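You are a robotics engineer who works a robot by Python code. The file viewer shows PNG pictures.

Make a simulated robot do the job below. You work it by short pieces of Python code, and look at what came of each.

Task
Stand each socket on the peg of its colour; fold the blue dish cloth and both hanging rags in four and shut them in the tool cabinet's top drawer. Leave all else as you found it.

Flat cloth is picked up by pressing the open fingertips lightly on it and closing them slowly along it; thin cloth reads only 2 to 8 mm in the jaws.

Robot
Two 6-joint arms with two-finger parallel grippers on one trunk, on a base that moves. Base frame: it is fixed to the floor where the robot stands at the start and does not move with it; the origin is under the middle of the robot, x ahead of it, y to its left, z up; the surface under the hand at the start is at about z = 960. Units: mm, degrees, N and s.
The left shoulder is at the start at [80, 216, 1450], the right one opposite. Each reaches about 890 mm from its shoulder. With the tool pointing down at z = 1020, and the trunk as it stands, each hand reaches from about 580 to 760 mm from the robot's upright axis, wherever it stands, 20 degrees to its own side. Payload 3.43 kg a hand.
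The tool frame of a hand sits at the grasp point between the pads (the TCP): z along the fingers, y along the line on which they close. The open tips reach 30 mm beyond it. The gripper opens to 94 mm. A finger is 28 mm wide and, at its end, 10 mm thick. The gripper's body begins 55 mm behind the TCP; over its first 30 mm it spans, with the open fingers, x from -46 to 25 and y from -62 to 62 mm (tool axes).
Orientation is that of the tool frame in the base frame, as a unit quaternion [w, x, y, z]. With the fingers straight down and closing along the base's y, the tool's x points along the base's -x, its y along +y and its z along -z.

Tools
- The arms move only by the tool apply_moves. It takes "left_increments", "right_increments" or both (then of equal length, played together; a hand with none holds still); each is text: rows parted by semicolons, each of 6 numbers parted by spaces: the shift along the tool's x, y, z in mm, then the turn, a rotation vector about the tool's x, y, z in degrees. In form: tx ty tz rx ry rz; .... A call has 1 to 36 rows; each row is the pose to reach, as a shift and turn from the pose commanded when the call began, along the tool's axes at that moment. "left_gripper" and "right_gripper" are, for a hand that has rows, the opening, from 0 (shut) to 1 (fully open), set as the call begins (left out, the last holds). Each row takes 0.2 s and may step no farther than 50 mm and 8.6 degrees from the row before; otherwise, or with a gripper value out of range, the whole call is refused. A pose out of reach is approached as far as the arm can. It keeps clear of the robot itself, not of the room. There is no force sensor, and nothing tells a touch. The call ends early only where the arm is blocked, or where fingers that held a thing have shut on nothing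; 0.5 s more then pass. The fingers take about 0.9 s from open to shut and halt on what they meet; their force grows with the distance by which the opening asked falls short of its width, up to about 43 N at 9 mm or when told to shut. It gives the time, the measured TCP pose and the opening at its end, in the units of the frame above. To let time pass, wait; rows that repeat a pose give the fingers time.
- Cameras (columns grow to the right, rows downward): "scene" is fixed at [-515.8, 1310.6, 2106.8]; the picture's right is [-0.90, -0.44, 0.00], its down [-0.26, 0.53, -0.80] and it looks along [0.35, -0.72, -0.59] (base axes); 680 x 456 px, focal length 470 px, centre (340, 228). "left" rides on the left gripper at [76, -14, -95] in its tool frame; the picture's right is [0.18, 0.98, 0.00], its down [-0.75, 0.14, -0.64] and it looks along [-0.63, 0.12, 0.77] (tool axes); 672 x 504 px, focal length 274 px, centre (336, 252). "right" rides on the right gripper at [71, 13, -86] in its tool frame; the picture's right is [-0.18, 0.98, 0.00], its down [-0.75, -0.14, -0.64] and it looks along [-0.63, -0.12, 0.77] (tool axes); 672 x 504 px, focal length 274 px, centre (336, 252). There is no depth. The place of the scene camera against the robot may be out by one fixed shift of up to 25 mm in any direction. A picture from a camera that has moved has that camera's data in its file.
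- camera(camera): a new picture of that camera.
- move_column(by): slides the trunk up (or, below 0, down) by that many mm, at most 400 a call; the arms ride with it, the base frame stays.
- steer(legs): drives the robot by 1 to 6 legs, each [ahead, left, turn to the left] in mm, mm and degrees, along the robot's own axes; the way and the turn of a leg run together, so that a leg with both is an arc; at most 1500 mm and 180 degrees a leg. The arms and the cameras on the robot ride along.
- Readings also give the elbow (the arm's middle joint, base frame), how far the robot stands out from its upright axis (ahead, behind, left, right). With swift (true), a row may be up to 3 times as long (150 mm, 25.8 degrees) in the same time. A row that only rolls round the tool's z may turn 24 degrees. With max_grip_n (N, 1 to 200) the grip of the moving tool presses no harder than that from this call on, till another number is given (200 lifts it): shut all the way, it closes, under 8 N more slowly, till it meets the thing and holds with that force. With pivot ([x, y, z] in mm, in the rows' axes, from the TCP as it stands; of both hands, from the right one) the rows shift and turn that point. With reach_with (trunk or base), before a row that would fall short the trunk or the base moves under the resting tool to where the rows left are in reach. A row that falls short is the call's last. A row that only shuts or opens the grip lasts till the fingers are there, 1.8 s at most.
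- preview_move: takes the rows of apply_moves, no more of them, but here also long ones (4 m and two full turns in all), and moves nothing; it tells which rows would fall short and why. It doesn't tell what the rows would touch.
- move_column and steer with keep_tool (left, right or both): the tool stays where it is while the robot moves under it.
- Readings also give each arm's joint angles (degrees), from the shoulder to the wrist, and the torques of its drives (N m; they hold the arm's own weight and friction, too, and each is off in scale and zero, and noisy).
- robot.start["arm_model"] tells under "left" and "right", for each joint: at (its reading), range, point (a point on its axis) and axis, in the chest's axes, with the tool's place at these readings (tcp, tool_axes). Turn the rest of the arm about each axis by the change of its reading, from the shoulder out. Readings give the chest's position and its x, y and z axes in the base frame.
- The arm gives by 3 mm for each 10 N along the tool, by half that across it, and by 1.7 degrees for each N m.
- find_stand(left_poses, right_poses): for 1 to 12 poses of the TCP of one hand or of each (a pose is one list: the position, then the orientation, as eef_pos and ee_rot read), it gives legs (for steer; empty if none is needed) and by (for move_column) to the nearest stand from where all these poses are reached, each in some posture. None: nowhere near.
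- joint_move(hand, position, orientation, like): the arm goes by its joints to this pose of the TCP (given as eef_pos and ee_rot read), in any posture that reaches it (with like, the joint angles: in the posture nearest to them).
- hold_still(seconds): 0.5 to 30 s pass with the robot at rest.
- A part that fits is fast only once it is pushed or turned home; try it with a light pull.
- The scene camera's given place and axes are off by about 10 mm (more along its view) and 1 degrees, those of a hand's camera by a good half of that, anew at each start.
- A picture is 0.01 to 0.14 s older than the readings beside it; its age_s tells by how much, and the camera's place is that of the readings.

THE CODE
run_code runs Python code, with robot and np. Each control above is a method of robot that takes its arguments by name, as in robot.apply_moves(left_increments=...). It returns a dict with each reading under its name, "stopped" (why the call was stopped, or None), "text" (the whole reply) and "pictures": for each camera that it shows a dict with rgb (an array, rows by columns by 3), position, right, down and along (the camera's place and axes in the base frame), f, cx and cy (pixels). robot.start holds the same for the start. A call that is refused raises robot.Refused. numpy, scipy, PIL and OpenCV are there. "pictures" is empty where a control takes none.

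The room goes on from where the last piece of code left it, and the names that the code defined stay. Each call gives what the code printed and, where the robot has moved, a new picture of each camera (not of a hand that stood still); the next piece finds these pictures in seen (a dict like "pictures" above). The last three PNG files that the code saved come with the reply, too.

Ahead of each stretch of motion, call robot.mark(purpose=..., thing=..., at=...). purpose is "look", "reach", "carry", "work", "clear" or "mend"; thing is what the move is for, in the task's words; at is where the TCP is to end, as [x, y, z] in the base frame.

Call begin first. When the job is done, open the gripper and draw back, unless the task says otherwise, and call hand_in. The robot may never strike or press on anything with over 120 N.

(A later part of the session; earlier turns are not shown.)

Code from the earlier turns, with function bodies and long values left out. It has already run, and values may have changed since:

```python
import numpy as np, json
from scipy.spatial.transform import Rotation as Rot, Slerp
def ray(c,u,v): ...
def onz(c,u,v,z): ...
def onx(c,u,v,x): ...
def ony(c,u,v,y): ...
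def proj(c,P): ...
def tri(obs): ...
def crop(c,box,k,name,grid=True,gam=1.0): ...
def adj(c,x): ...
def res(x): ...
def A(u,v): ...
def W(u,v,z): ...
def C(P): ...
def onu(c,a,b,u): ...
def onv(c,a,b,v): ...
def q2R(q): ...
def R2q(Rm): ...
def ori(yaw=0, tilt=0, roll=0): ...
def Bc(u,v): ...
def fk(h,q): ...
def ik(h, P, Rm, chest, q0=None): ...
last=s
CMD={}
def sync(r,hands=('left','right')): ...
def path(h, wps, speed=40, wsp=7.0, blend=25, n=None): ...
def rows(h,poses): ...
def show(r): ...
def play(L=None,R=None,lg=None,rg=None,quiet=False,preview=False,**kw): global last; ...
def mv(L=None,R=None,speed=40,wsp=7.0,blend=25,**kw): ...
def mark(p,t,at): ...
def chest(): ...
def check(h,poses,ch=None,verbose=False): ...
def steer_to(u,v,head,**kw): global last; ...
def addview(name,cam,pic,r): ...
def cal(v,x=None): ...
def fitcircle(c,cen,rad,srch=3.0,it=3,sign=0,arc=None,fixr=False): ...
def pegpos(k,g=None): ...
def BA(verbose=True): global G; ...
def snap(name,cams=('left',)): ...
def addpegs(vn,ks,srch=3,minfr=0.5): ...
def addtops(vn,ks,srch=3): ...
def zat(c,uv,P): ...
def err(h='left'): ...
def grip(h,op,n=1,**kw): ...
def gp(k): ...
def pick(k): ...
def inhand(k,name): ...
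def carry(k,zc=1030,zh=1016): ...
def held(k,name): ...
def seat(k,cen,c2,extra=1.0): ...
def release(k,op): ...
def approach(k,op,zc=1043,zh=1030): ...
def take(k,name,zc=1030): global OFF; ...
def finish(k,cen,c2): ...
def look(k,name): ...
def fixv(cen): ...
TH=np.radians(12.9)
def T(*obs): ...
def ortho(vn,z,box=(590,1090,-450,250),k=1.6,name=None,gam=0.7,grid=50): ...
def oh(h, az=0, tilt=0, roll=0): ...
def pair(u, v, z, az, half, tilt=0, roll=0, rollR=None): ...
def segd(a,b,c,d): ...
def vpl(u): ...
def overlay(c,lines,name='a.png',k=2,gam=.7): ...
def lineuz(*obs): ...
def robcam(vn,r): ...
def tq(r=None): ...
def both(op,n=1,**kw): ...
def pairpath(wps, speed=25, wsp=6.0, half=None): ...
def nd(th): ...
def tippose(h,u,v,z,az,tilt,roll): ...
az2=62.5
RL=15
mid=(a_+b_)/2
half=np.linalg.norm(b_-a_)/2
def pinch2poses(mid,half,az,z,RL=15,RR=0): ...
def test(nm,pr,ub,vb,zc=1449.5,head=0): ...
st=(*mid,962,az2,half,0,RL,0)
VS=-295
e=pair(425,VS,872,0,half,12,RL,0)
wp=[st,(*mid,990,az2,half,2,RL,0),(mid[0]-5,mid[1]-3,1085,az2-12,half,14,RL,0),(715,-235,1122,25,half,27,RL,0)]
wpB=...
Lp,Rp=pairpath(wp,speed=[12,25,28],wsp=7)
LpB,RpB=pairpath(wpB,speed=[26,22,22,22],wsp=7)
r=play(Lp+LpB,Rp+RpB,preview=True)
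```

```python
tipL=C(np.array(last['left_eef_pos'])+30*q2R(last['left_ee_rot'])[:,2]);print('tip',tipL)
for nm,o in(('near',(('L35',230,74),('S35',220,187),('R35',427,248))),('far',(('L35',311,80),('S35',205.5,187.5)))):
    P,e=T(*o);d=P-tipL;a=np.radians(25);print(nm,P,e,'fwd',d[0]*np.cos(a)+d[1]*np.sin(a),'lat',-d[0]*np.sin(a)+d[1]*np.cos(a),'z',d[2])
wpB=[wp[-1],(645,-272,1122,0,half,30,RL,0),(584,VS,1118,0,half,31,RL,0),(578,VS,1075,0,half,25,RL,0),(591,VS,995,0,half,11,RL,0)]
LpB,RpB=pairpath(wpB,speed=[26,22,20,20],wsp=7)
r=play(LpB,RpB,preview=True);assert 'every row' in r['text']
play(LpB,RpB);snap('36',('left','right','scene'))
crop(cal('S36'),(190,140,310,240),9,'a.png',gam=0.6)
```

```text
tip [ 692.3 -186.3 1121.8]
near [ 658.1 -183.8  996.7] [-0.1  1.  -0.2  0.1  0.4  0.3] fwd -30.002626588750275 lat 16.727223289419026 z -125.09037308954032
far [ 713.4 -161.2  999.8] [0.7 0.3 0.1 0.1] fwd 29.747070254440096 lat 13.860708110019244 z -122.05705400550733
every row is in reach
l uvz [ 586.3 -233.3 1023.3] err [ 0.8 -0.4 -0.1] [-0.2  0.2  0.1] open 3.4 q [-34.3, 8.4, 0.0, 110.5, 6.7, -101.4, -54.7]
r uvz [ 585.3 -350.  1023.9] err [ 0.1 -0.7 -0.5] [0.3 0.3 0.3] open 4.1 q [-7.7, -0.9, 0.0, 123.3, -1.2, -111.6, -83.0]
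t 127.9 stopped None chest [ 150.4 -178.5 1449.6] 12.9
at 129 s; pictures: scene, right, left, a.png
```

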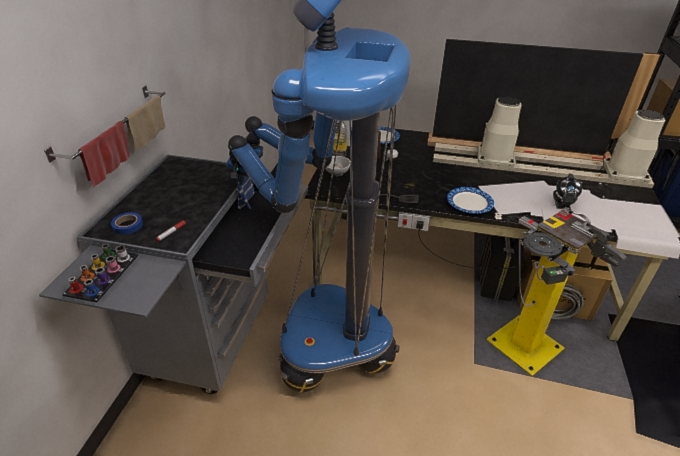

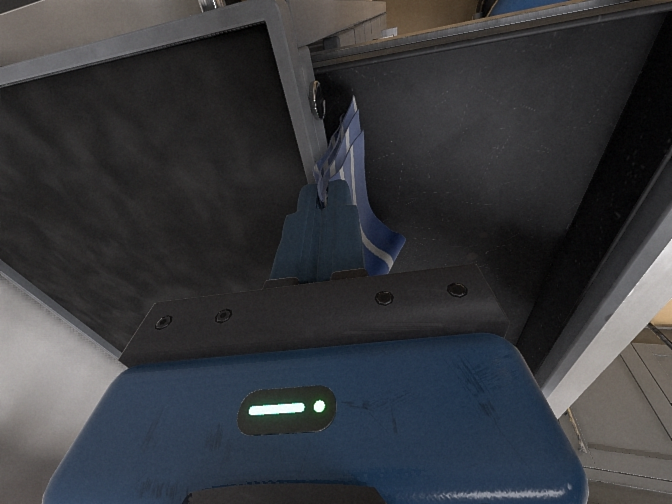

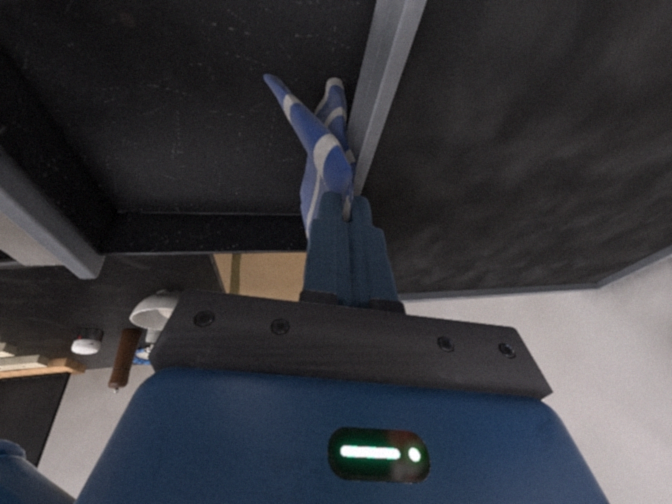

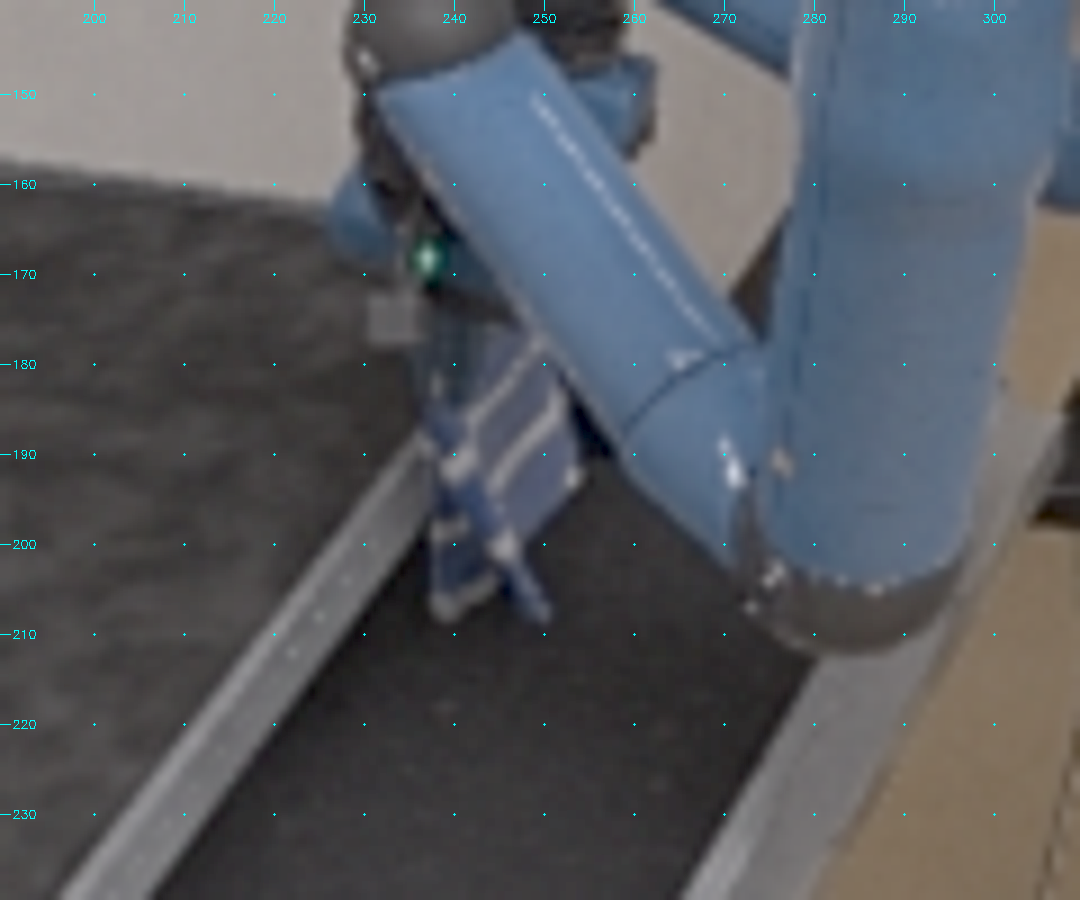

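```python
print('near',T(('L36',264,75),('S36',250.3,208.5),('R36',406,237)))
print('far',T(('L36',334,79),('S36',239,208.5)))
print('right',T(('L36',302,212),('R36',354.5,95)),T(('S36',254.5,192.5),('R36',364,130)))
print('floor corner',T(('L36',118,211.5),('L25',116,290),('R36',672,12)), T(('L36',118,211.5),('L25',116,290)))
print('junction',lineuz(('R36',600,167),('R25',620,149),('R25',540,314)))
e0=591
wp=[wpB[-1],(589,VS,973,0,half,10,RL,0),(560,VS,965,0,half,10,RL,0),(522,VS,956,0,half,10,RL,0),(440,VS,888,0,half,4,RL,0),(412,VS,872,0,half,2,RL,0)]
Lp,Rp=pairpath(wp,speed=[12,14,14,18,12]);check('left',Lp);check('right',Rp);play(Lp,Rp,preview=True);
```

```text
near (array([ 549.7, -228.6,  871. ]), array([-0.1,  1.5, -0.2,  0.2,  0.5,  0.2]))
far (array([ 604. , -227.4,  863.5]), array([-0.1,  0. , -0. ,  0. ]))
right (array([ 590.9, -380. ,  867.8]), array([ 0.4,  0.1,  0.6, -0.1])) (array([ 581.3, -354.5,  875.2]), array([-0.9, -0.1,  4.4, -2.2]))
floor corner (array([ 384. , -397.7,  854.7]), array([-0.2, -0.2, -0.5,  0.2, -1.5, -0.1])) (array([ 381.2, -402.3,  850.7]), array([-0.1, -0.1,  0.1,  0.1]))
junction (array([377.6, 845.8]), array([-0. ,  0.2, -0.2]))
left n 16 worst 0.0 min [-51.3 -12.3   0.  108.4   5.2 -99.9 -55. ] max [-34.3   7.8   0.  114.8   7.8 -85.7 -38.7]
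right n 16 worst 0.0 min [ -14.5  -28.5    0.   121.1   -1.8 -109.9  -82.6] max [ -8.   -1.6   0.  128.   -0.5 -93.5 -75.5]
every row is in reach
at 129 s; pictures: scene
```

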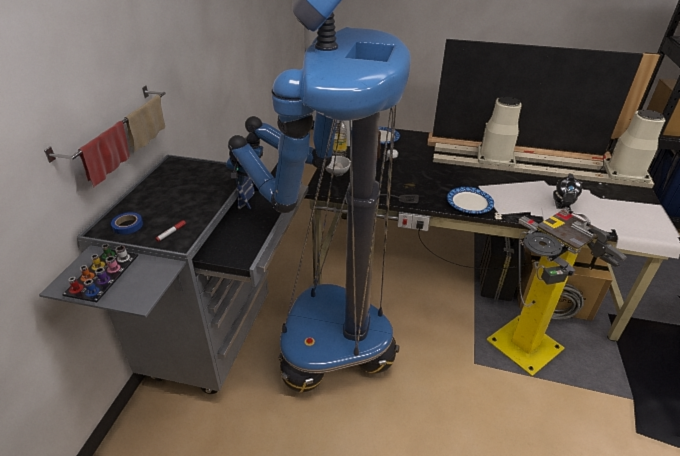

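```python
ZF=849.
wp=[wpB[-1],(590,VS,971,0,half,10,RL,0),(555,VS,967,0,half,10,RL,0),(505,VS,955,0,half,10,RL,0)]
Lp,Rp=pairpath(wp,speed=[12,14,14])
mark('carry','blue dish cloth',W(418,VS+half,903))
play(Lp,Rp);snap('37',('left','right','scene'))
```

```text
l uvz [ 499.1 -233.8  983.6] err [-0.9 -0.9  0.1] [-0.2 -0.2  0.2] open 3.4 q [-42.8, -3.6, 0.0, 117.1, 4.4, -95.7, -47.3]
r uvz [ 498.4 -350.4  984.7] err [-1.3 -1.1  0.2] [ 0.2 -0.2  0.2] open 4.1 q [-10.4, -16.7, 0.0, 130.5, -1.7, -103.7, -80.3]
t 131.5 stopped None chest [ 148.9 -178.5 1449.6] 12.9
at 132 s; pictures: scene, right, left
```

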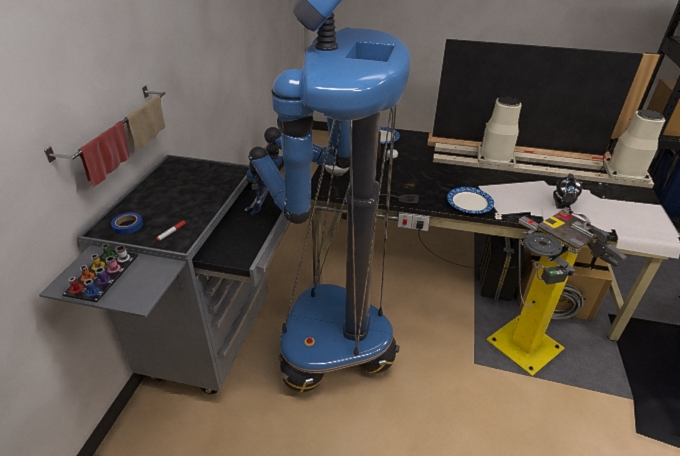

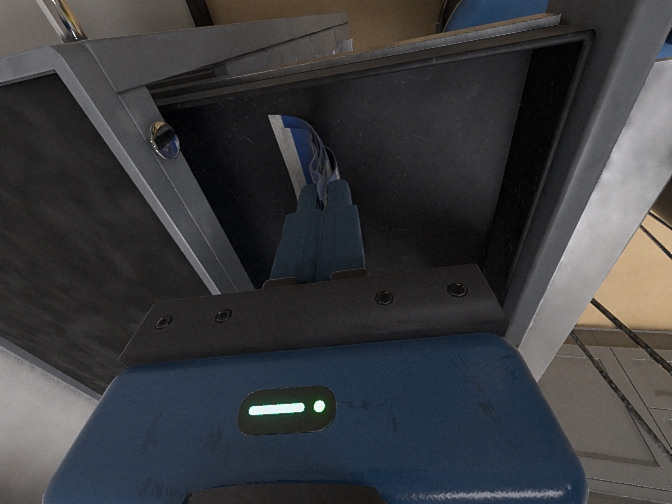

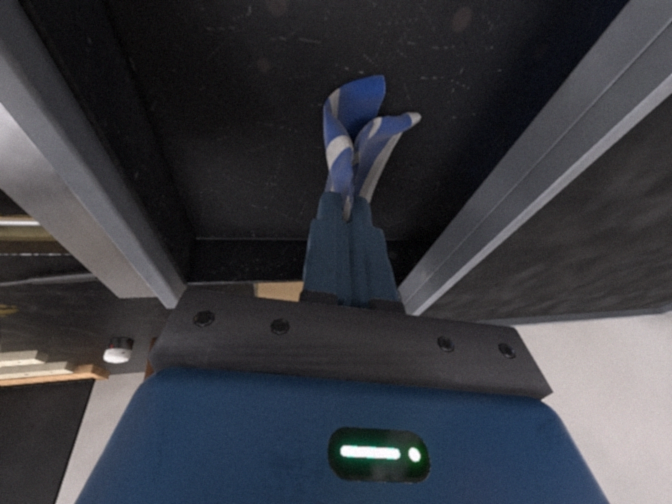

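```python
wp=[wp[-1],(470,VS,928,0,half,8,RL,0),(436,VS,893,0,half,5,RL,0),(416,VS,871,0,half,3,RL,0)]
Lp,Rp=pairpath(wp,speed=[16,16,12])
play(Lp,Rp);snap('38',('left','right','scene'))
```

```text
l uvz [ 413.7 -233.7  900. ] err [-0.8 -0.7  0.1] [-0.1  0.   0. ] open 3.4 q [-51.4, -12.3, 0.0, 110.7, 7.2, -84.8, -38.9]
r uvz [ 413.8 -349.9  901.2] err [-0.6 -0.6  0.2] [0.3 0.  0. ] open 4.1 q [-13.9, -28.6, 0.0, 123.8, -0.4, -92.3, -76.1]
t 133.9 stopped None chest [ 149.4 -178.5 1449.6] 12.9
at 134 s; pictures: scene, right, left
```

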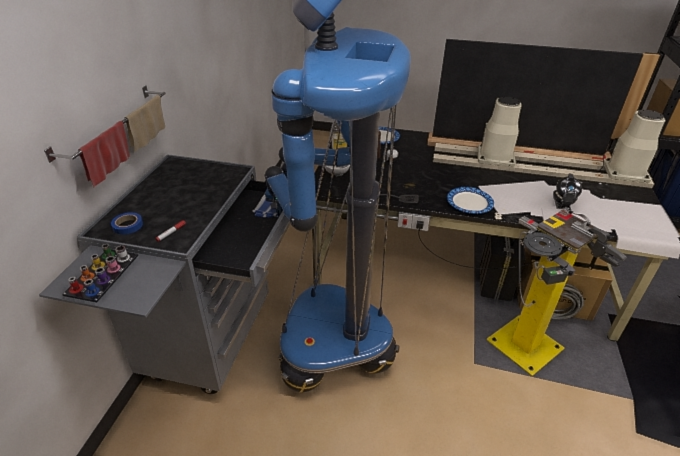

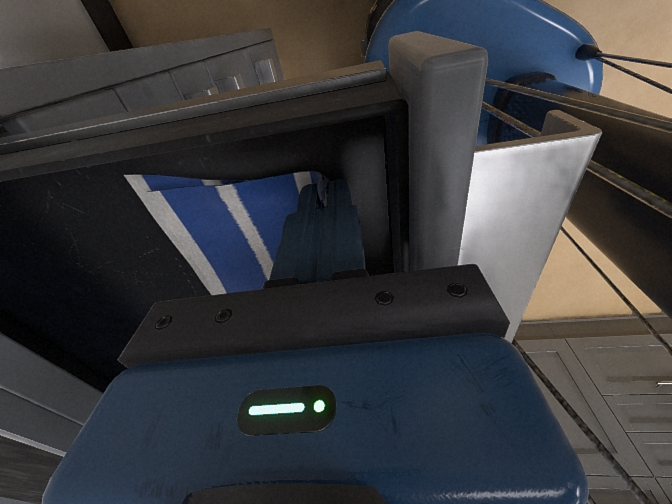

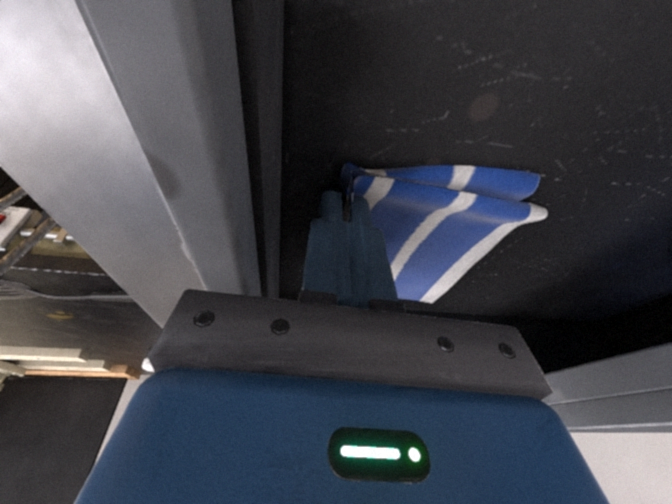

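```python
mark('clear','blue dish cloth',W(480,VS+half,1010))
both(16,quiet=True,max_grip_n=200)
wp=[wp[-1],(416,VS,905,0,half,3,RL,0),(440,VS,950,0,half,8,RL,0),(480,VS+5,985,0,half+10,18,12,0)]
Lp,Rp=pairpath(wp,speed=[16,30,30]);check('left',Lp);check('right',Rp)
play(Lp,Rp);snap('39',('left','right','scene'))
bx=(360,620,-420,-160)
ortho('L39',855,box=bx,k=3,name='a.png',grid=20);ortho('R39',855,box=bx,k=3,name='b.png',grid=20);
```

```text
left n 6 worst 0.0 min [-51.2 -12.1   0.  113.2  -5.6 -97.4 -43.7] max [-50.   -8.6   0.  126.9   7.1 -87.5 -38.5]
right n 6 worst 0.0 min [ -14.4  -28.4    0.   126.3   -3.9 -101.3  -78.5] max [-12.6 -25.2   0.  140.5  -0.8 -95.  -75.6]
l uvz [ 471.3 -219.6 1013.4] err [ 0.3 -0.1  0.5] [-0.1  0.3  0. ] open 16.3 q [-49.8, -8.5, 0.0, 126.9, -5.3, -97.6, -43.7]
r uvz [ 470.2 -355.5 1014.2] err [-0.5 -1.2  0.7] [ 0.2  0.  -0. ] open 16.1 q [-12.1, -25.4, 0.0, 140.8, -3.6, -97.7, -78.9]
t 136.7 stopped None chest [ 149.7 -178.5 1449.6] 12.9
at 137 s; pictures: scene, right, left, a.png, b.png
```

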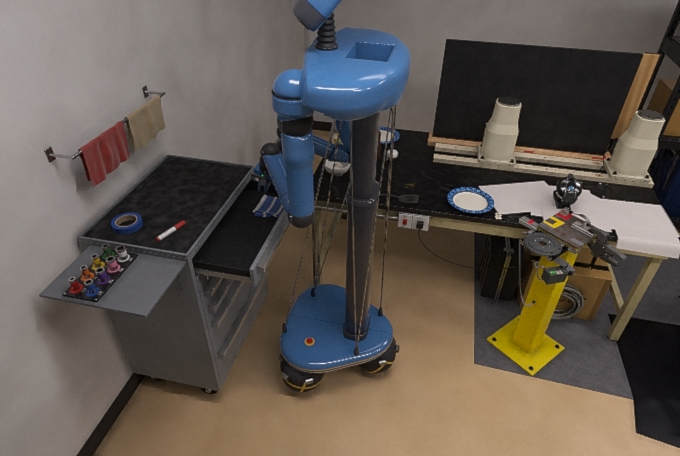

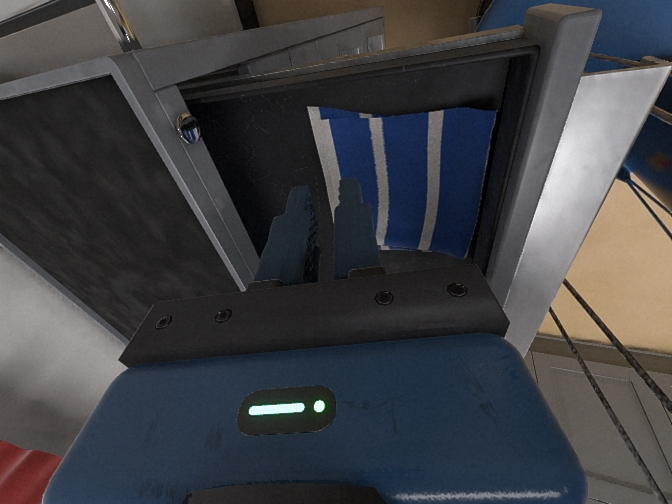

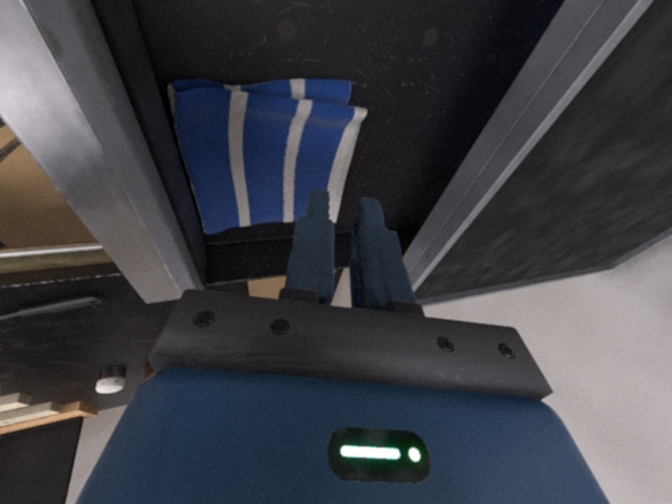

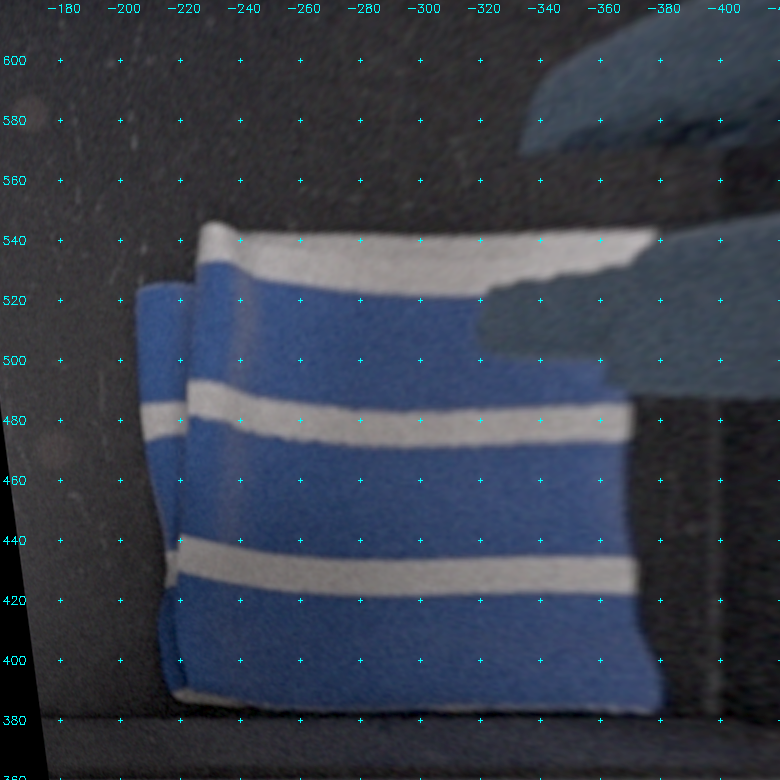

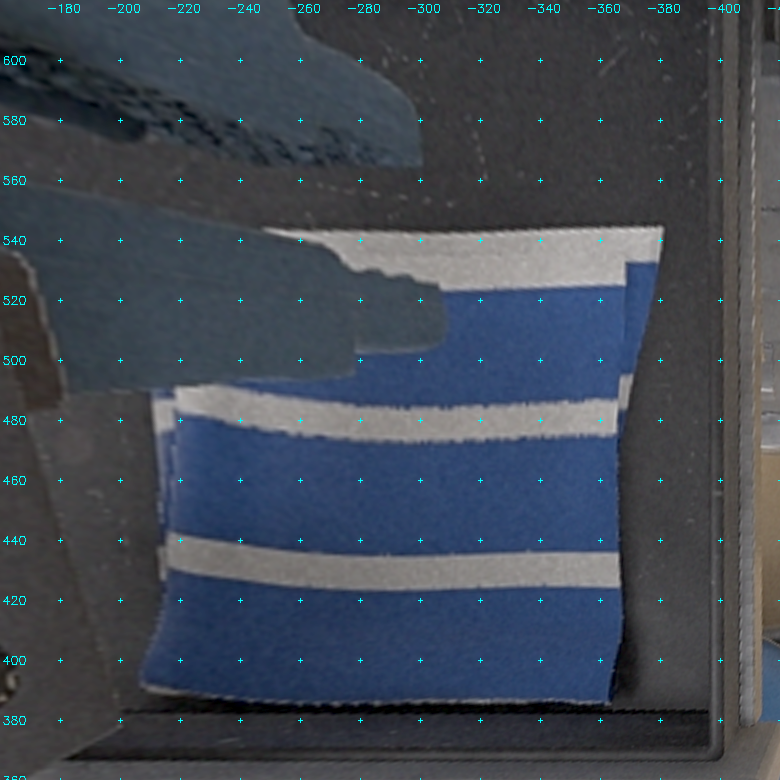

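```python
print('bar end',T(('L23',601.5,13.5),('L24',526.5,15),('S0',72.3,158)))
print('bar',lineuz(('L23',494,191),('L22',598,280),('L24',459.5,157),('S0',76,154.3)))
for nm,o in dict(tTL=(('L24',459,164),('L23',491,200),('L22',594,291),('S0',127,117)),tTR=(('L24',424,231),('S0',158.5,94.5)),tBR=(('L35',594,225),('S0',165,127.5)),tBL=(('L29',515,190),('S0',135.5,151))).items(): print(nm,T(*o))
cur=wp[-1]
pre=(945,-238,1326,0,102,55,0,0)
wp=[cur,(560,-280,1045,0,75,28,8,0),(720,-255,1160,0,95,42,0,0),pre]
Lp,Rp=pairpath(wp,speed=[40,45,42]);check('left',Lp);check('right',Rp)
r=play(Lp,Rp,preview=True);assert 'every row' in r['text']
mark('reach','tan rag',pair(990,-238,1293,0,102,55,0,0)['left'][0])
play(Lp,Rp,lg=40,rg=40);snap('40',('left','right','scene'))
```

```text
bar end (array([ 979.1,  205.8, 1300.5]), array([-1. ,  0.6,  0.9,  0.4, -0.2,  0.5]))
bar (array([ 981.1, 1303. ]), array([ 1.1, -1.1, -0.2,  0.4]))
tTL (array([ 979.2, -121.6, 1309.9]), array([-0.2,  0.3,  0.8, -0.3, -0.9,  1.1, -0.5,  0.4]))
tTR (array([ 985. , -368.4, 1308. ]), array([ 0.2,  0.8, -0.5,  0.4]))
tBR (array([ 833.5, -131.5, 1225.8]), array([24.7, 74.2,  0.8, 12.3]))
tBL (array([ 951.6,  -82.8, 1182.1]), array([ 3.2,  8.4, -0.2,  0.6]))
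left n 14 worst 0.0 min [ -47.3   -5.8    0.    85.2  -19.7 -102.6  -77.5] max [-18.4  51.7   0.  128.4  -8.5 -83.5 -47.8]
right n 14 worst 0.0 min [ -11.5  -20.9    0.    92.2   -5.1 -102.5  -86.3] max [ -5.9  48.6   0.  141.4  -4.3 -86.  -79.9]
every row is in reach
l uvz [ 921.1 -136.5 1341.8] err [ 0.7 -0.5 -1.4] [0.1 0.4 0. ] open 40.3 q [-18.4, 51.8, 0.0, 85.0, -15.0, -84.0, -77.6]
r uvz [ 921.2 -340.6 1342.2] err [ 0.8 -0.6 -1. ] [-0.1  0.2  0.2] open 40.1 q [-5.7, 48.6, 0.0, 92.3, -4.6, -86.1, -86.5]
t 140.7 stopped None chest [ 150.6 -178.4 1449.6] 12.9
at 141 s; pictures: scene, right, left
```

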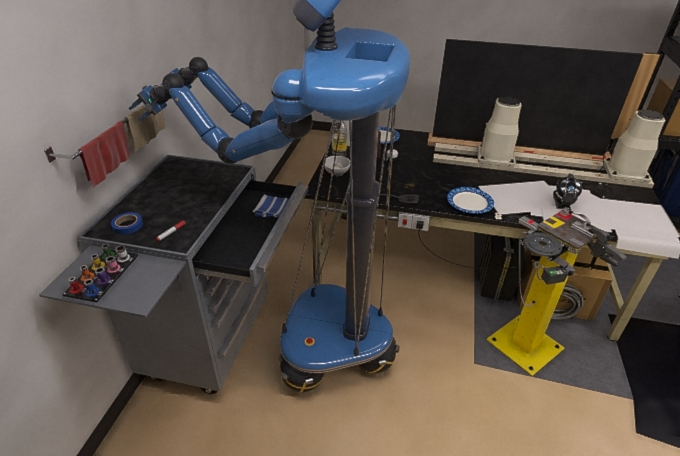

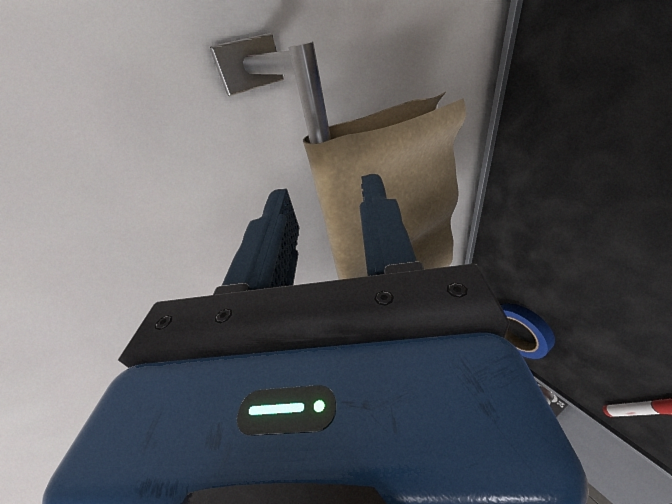

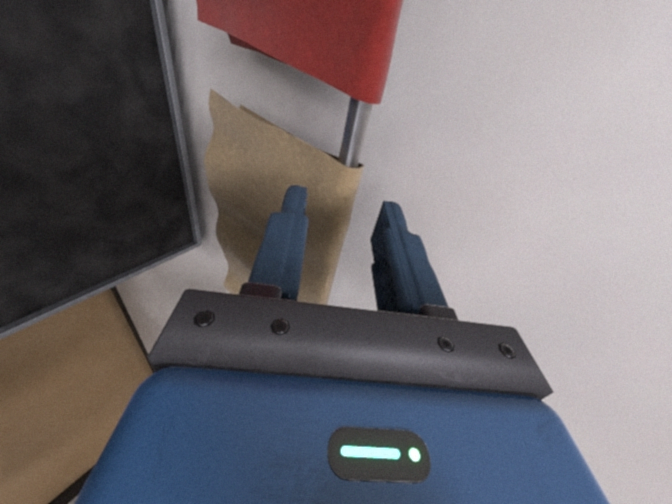

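```python
crop(cal('L40'),(180,0,420,220),5,'a.png',gam=0.8);crop(cal('R40'),(260,25,490,200),5,'b.png',gam=0.8)
crop(cal('L23'),(420,0,620,230),5,'c.png',gam=0.8)
```

```text
at 141 s; pictures: a.png, b.png, c.png
```

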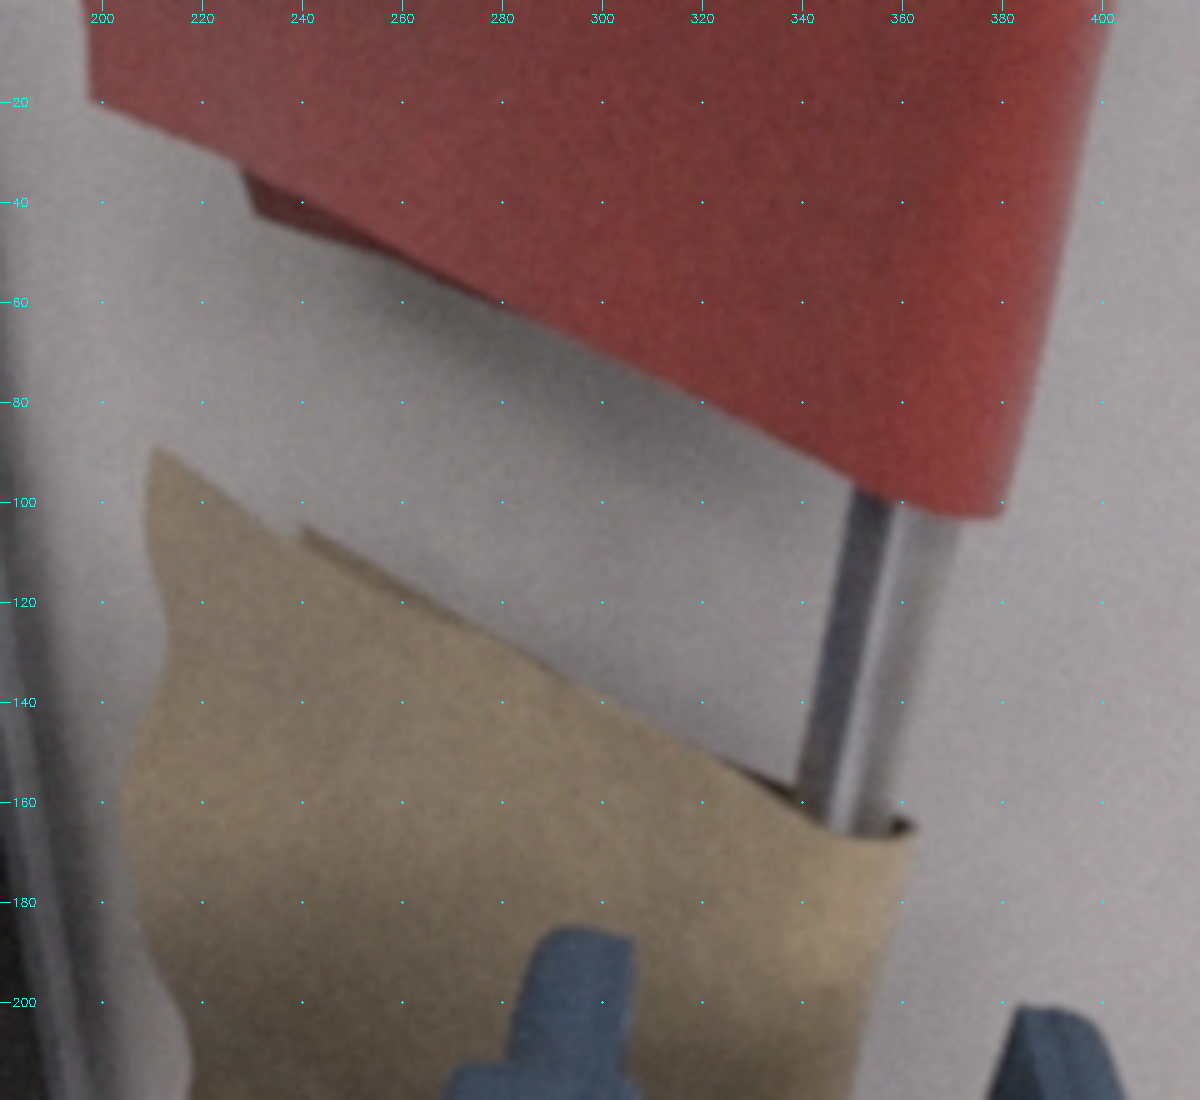

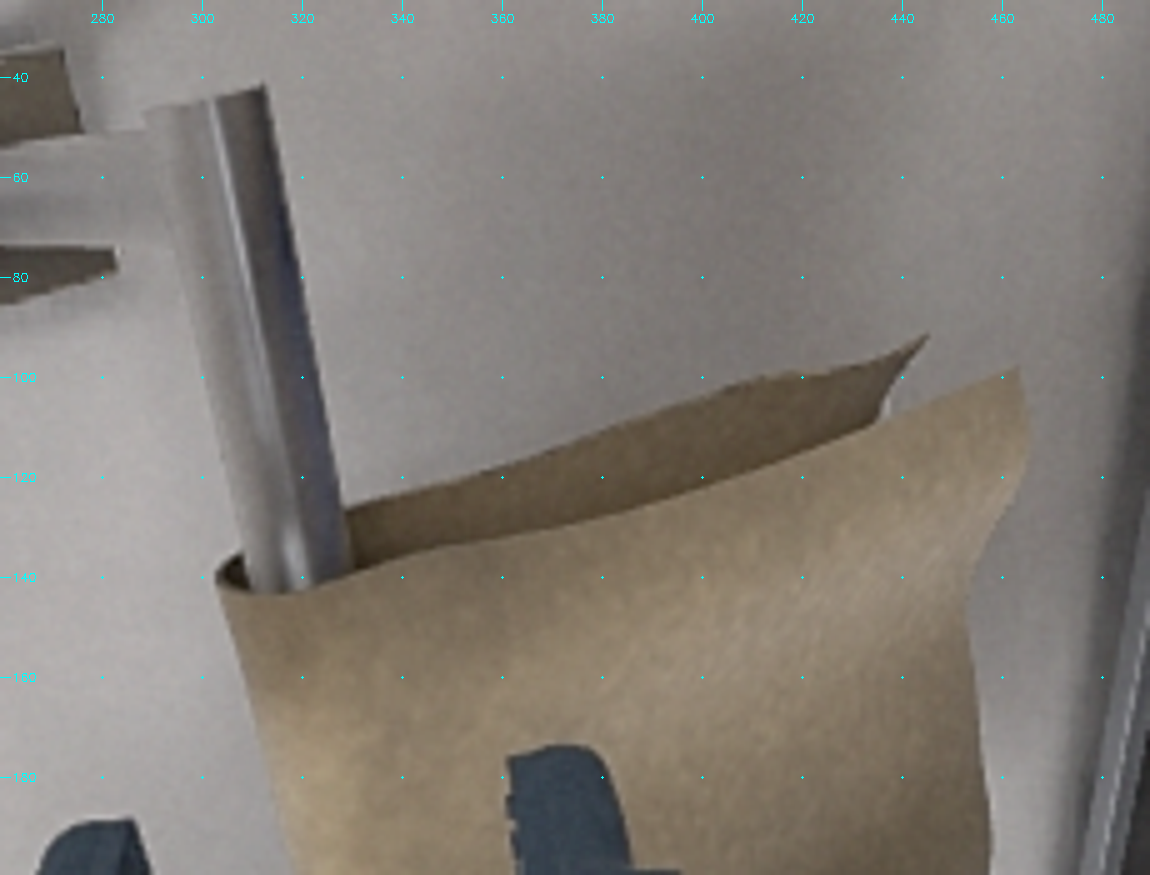

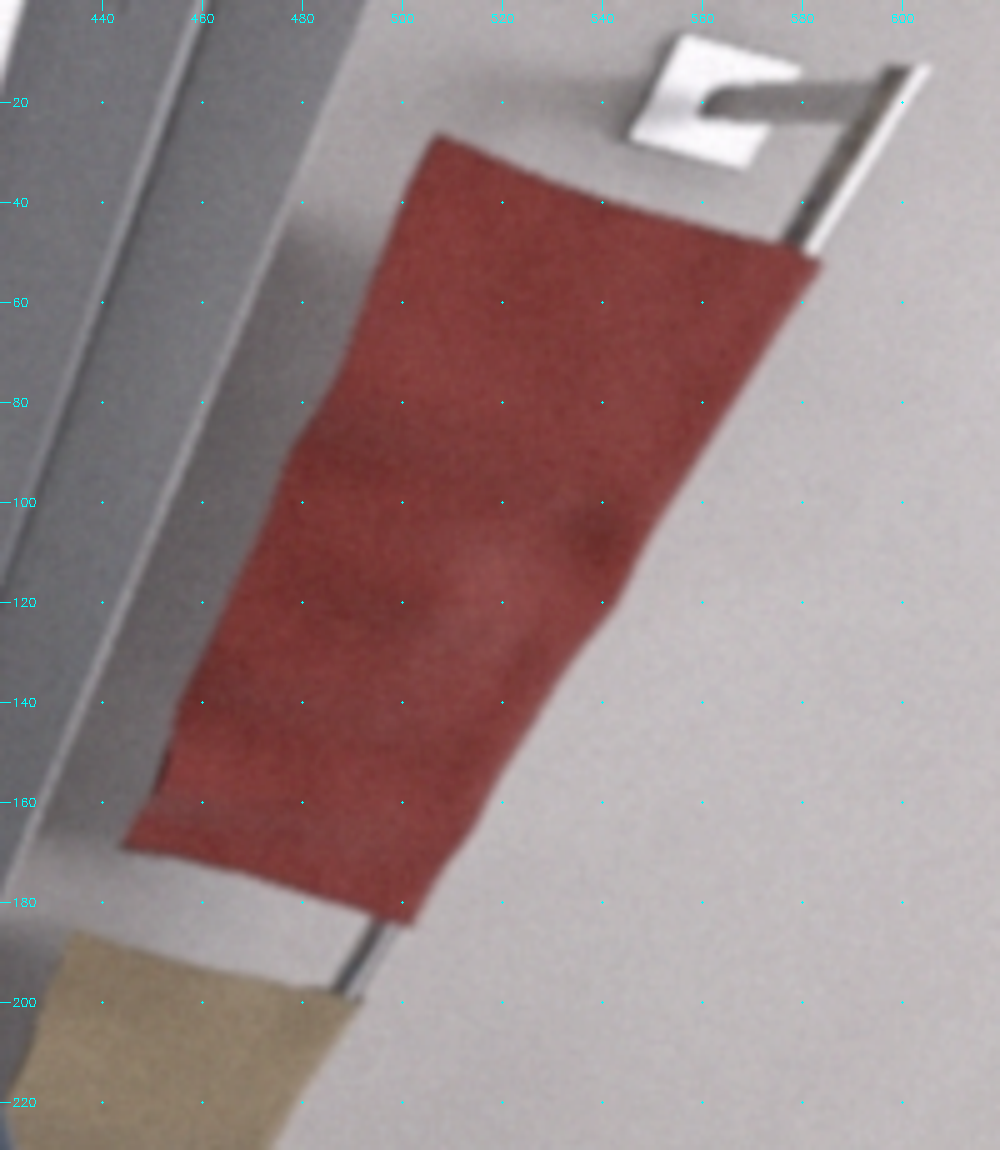

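```python
print('bar L',lineuz(('L40',354.5,130),('L23',493,191),('L23',590,32)), 'bar R',lineuz(('R40',312.5,100),('L23',493,191),('L23',590,32)))
print('edges',[C(onu(cal('L40'),a,130,980)) for a in(344.2,365.3)],[C(onu(cal('R40'),a,100,980)) for a in(301,324.3)])
print('tan TL',T(('L40',362.5,165.5),('L23',491.5,199.5)),'red TR',T(('L40',380,103),('L23',502.5,184.5)))
print('tan BL',T(('L40',210.5,88.5),('L23',434,186)),'red BR',T(('L40',197.5,19.5),('L23',443.5,169.5)))
print('tan backBL',C(onv(cal('L40'),240,104.5,-116)),C(onu(cal('L40'),240,104.5,988)),'red backBR',C(onu(cal('L40'),231,42.5,988)))
print('tan TR',C(onu(cal('R40'),303,141,981)),C(onz(cal('R40'),303,141,1310)),'BR',T(('R40',463.5,97.5),('S0',165,127.5)),'back',C(onu(cal('R40'),445.5,91,985)),C(onv(cal('R40'),445.5,91,-365)))
```

```text
bar L (array([ 982., 1303.]), array([ 0. , -0.2,  0.2])) bar R (array([ 981.6, 1302.8]), array([ 0. , -0.2,  0.2]))
edges [array([ 980. , -102.5, 1297.1]), array([ 980. ,  -98. , 1311.2])] [array([ 980. , -390.8, 1310.9]), array([ 980. , -387. , 1295.8])]
tan TL (array([ 984.6, -121.9, 1312.6]), array([-1. ,  2.3,  0.2, -0.7])) red TR (array([ 982. ,  -83.1, 1315. ]), array([-0.4,  0.7,  0.1, -0.2]))
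tan BL (array([ 981.6, -113.2, 1165.4]), array([-0.4,  1.4,  0.1, -0.5])) red BR (array([ 975.4,  -70.9, 1166.9]), array([-0.4,  2.5,  0.3, -0.7]))
tan backBL [ 985.6 -116.  1196. ] [ 988. -117. 1193.] red backBR [ 988.   -78.2 1185.7]
tan TR [ 981.  -369.1 1315.2] [ 992.3 -365.4 1310. ] BR (array([ 979.3, -355.2, 1161.5]), array([ 1.8, -0.6, -0.3, -0.1])) back [ 985.  -363.8 1180. ] [ 981.5 -365.  1184.5]
at 141 s; pictures: none, as the robot has not moved
```

```python
BAR=np.array([982.,1303.]);TB=65;tb=np.array([np.sin(np.radians(TB)),-np.cos(np.radians(TB))])
def atbar(d,vc,hf,tilt=TB,dz=0): p=BAR+d*tb;return (p[0],vc,p[1]+dz,0,hf,tilt,0,0)
vc,hf=-245,106
wp=[pre,atbar(-22,vc,hf,dz=1.2),atbar(14,vc,hf,dz=1.2)]
Lp,Rp=pairpath(wp,speed=[16,12]);check('left',Lp);check('right',Rp)
play(Lp,Rp,quiet=True);snap('41',('left','right'))
mark('work','tan rag',Lp[-1][0])
both(0,max_grip_n=12);tq();snap('42',('left','right'))
crop(cal('L42'),(200,110,480,310),4,'a.png',gam=0.8);crop(cal('R42'),(200,110,480,310),4,'b.png',gam=0.8)
```

```text
left n 5 worst 0.0 min [-18.7  47.1   0.   76.2 -18.  -76.2 -76.5] max [-17.8  49.5   0.   85.9 -16.6 -62.9 -73.9]
right n 5 worst 0.0 min [ -5.3  43.6   0.   84.1  -4.7 -78.3 -86.5] max [ -4.4  45.7   0.   93.1  -4.5 -64.9 -86.2]
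l uvz [ 967.4 -139.8 1308.6] err [-0.1 -0.8 -2.4] [-0.   0.4  0.1] open 16.8 q [-17.9, 49.6, 0.0, 75.9, -18.2, -63.1, -73.6]
r uvz [ 967.3 -351.  1308.6] err [-0.1 -0.  -2.4] [0.2 0.3 0.2] open 16.8 q [-4.3, 45.6, 0.0, 84.0, -4.0, -65.0, -86.3]
t 145.8 stopped None chest [ 150.3 -178.4 1449.5] 12.9
torques L [0.84, 18.83, -0.65, 7.51, -1.07, 1.92, -0.03] R [-1.72, 22.75, -0.07, 8.84, -0.1, 2.55, -0.12]
at 146 s; pictures: scene, right, left, a.png, b.png
```

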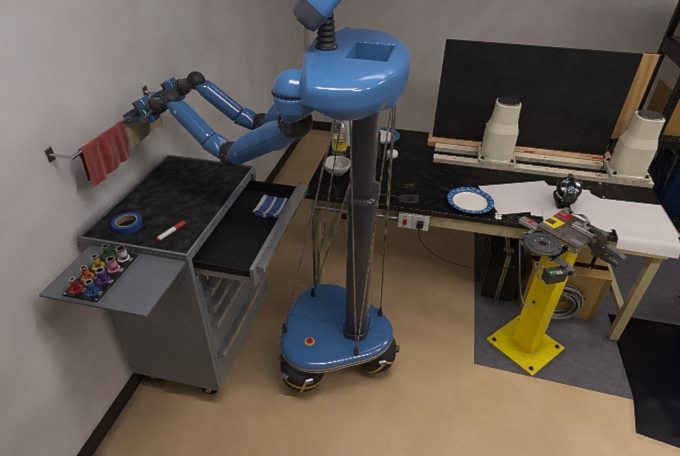

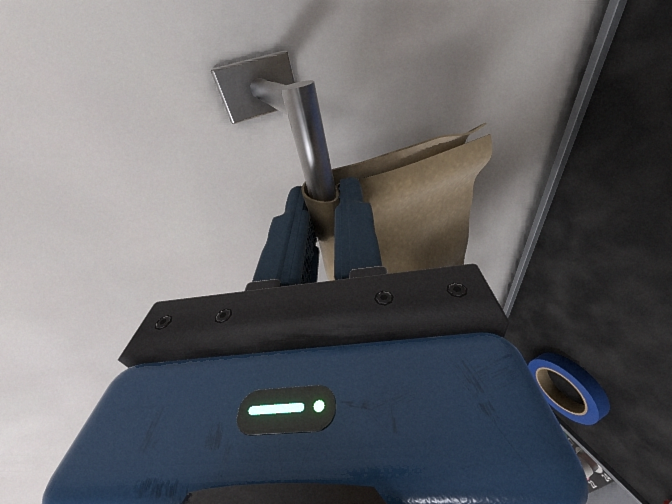

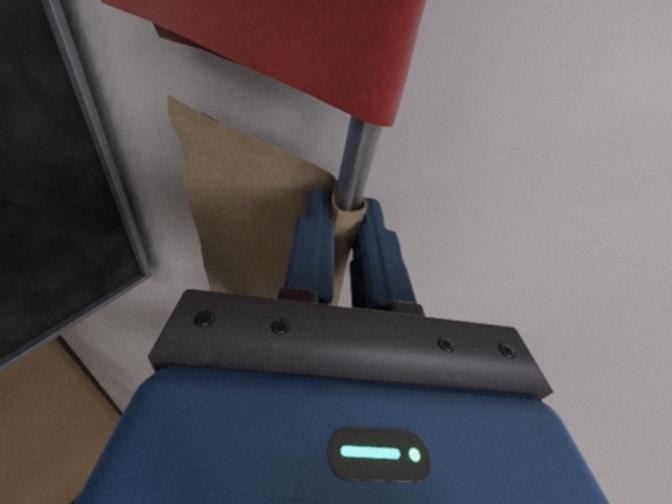

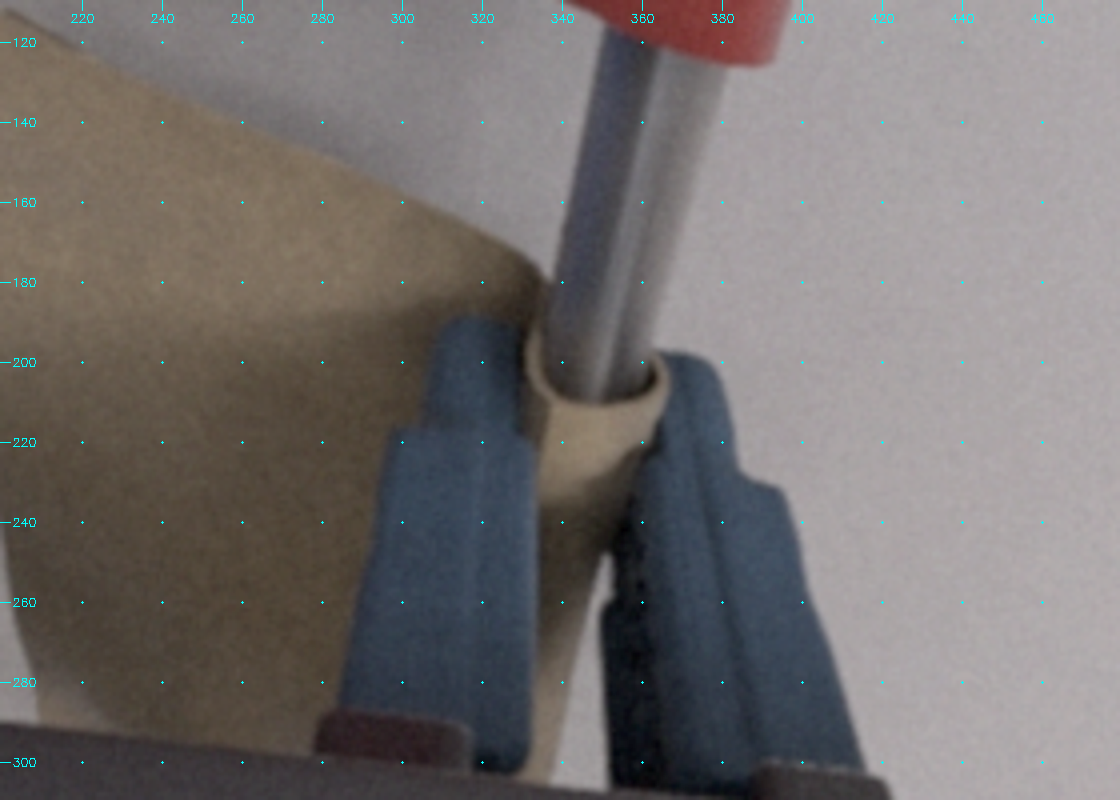

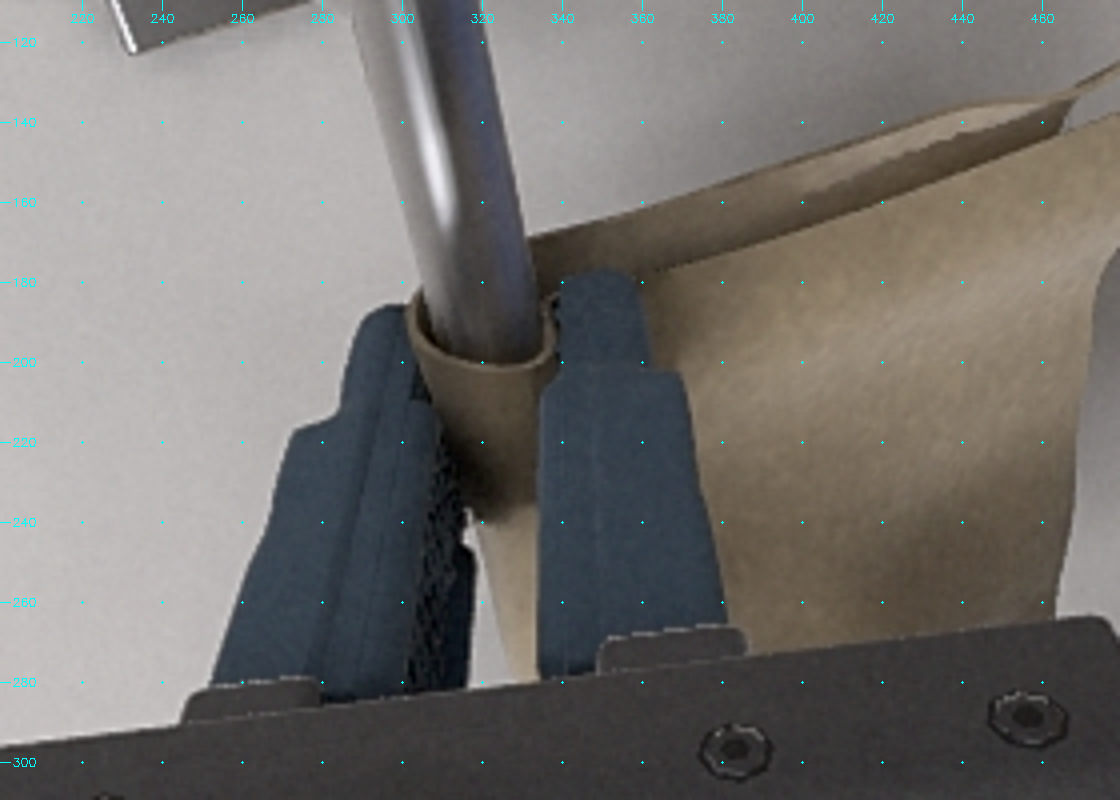

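```python
ds=[11,8,5,2,-1,-4,-7,-10,-13,-17,-22]
prs=[pair(*atbar(d,vc,hf,dz=0)) for d in ds]
mark('work','tan rag',prs[-1]['left'][0])
play([p['left'] for p in prs],[p['right'] for p in prs],lg=0,rg=0);tq();snap('43',('left','right','scene'))
crop(cal('L43'),(200,110,480,310),4,'a.png',gam=0.8);crop(cal('R43'),(200,110,480,310),4,'b.png',gam=0.8)
```

```text
l uvz [ 936.2 -139.8 1324.5] err [ 1.3 -0.8 -0.5] [-0.2  0.1  0.1] open 2.9 q [-18.9, 46.6, 0.0, 85.3, -18.3, -69.2, -75.0]
r uvz [ 935.4 -351.  1324.3] err [ 0.5  0.  -0.7] [ 0.1 -0.   0.1] open 2.9 q [-4.6, 42.8, 0.0, 93.2, -4.1, -71.1, -86.7]
t 148.8 stopped None chest [ 150.4 -178.5 1449.6] 12.9
torques L [0.68, 15.29, -0.64, 5.32, -0.69, 0.82, -0.03] R [-1.88, 17.96, -0.1, 6.71, -0.01, 1.31, -0.1]
at 150 s; pictures: scene, right, left, a.png, b.png
```

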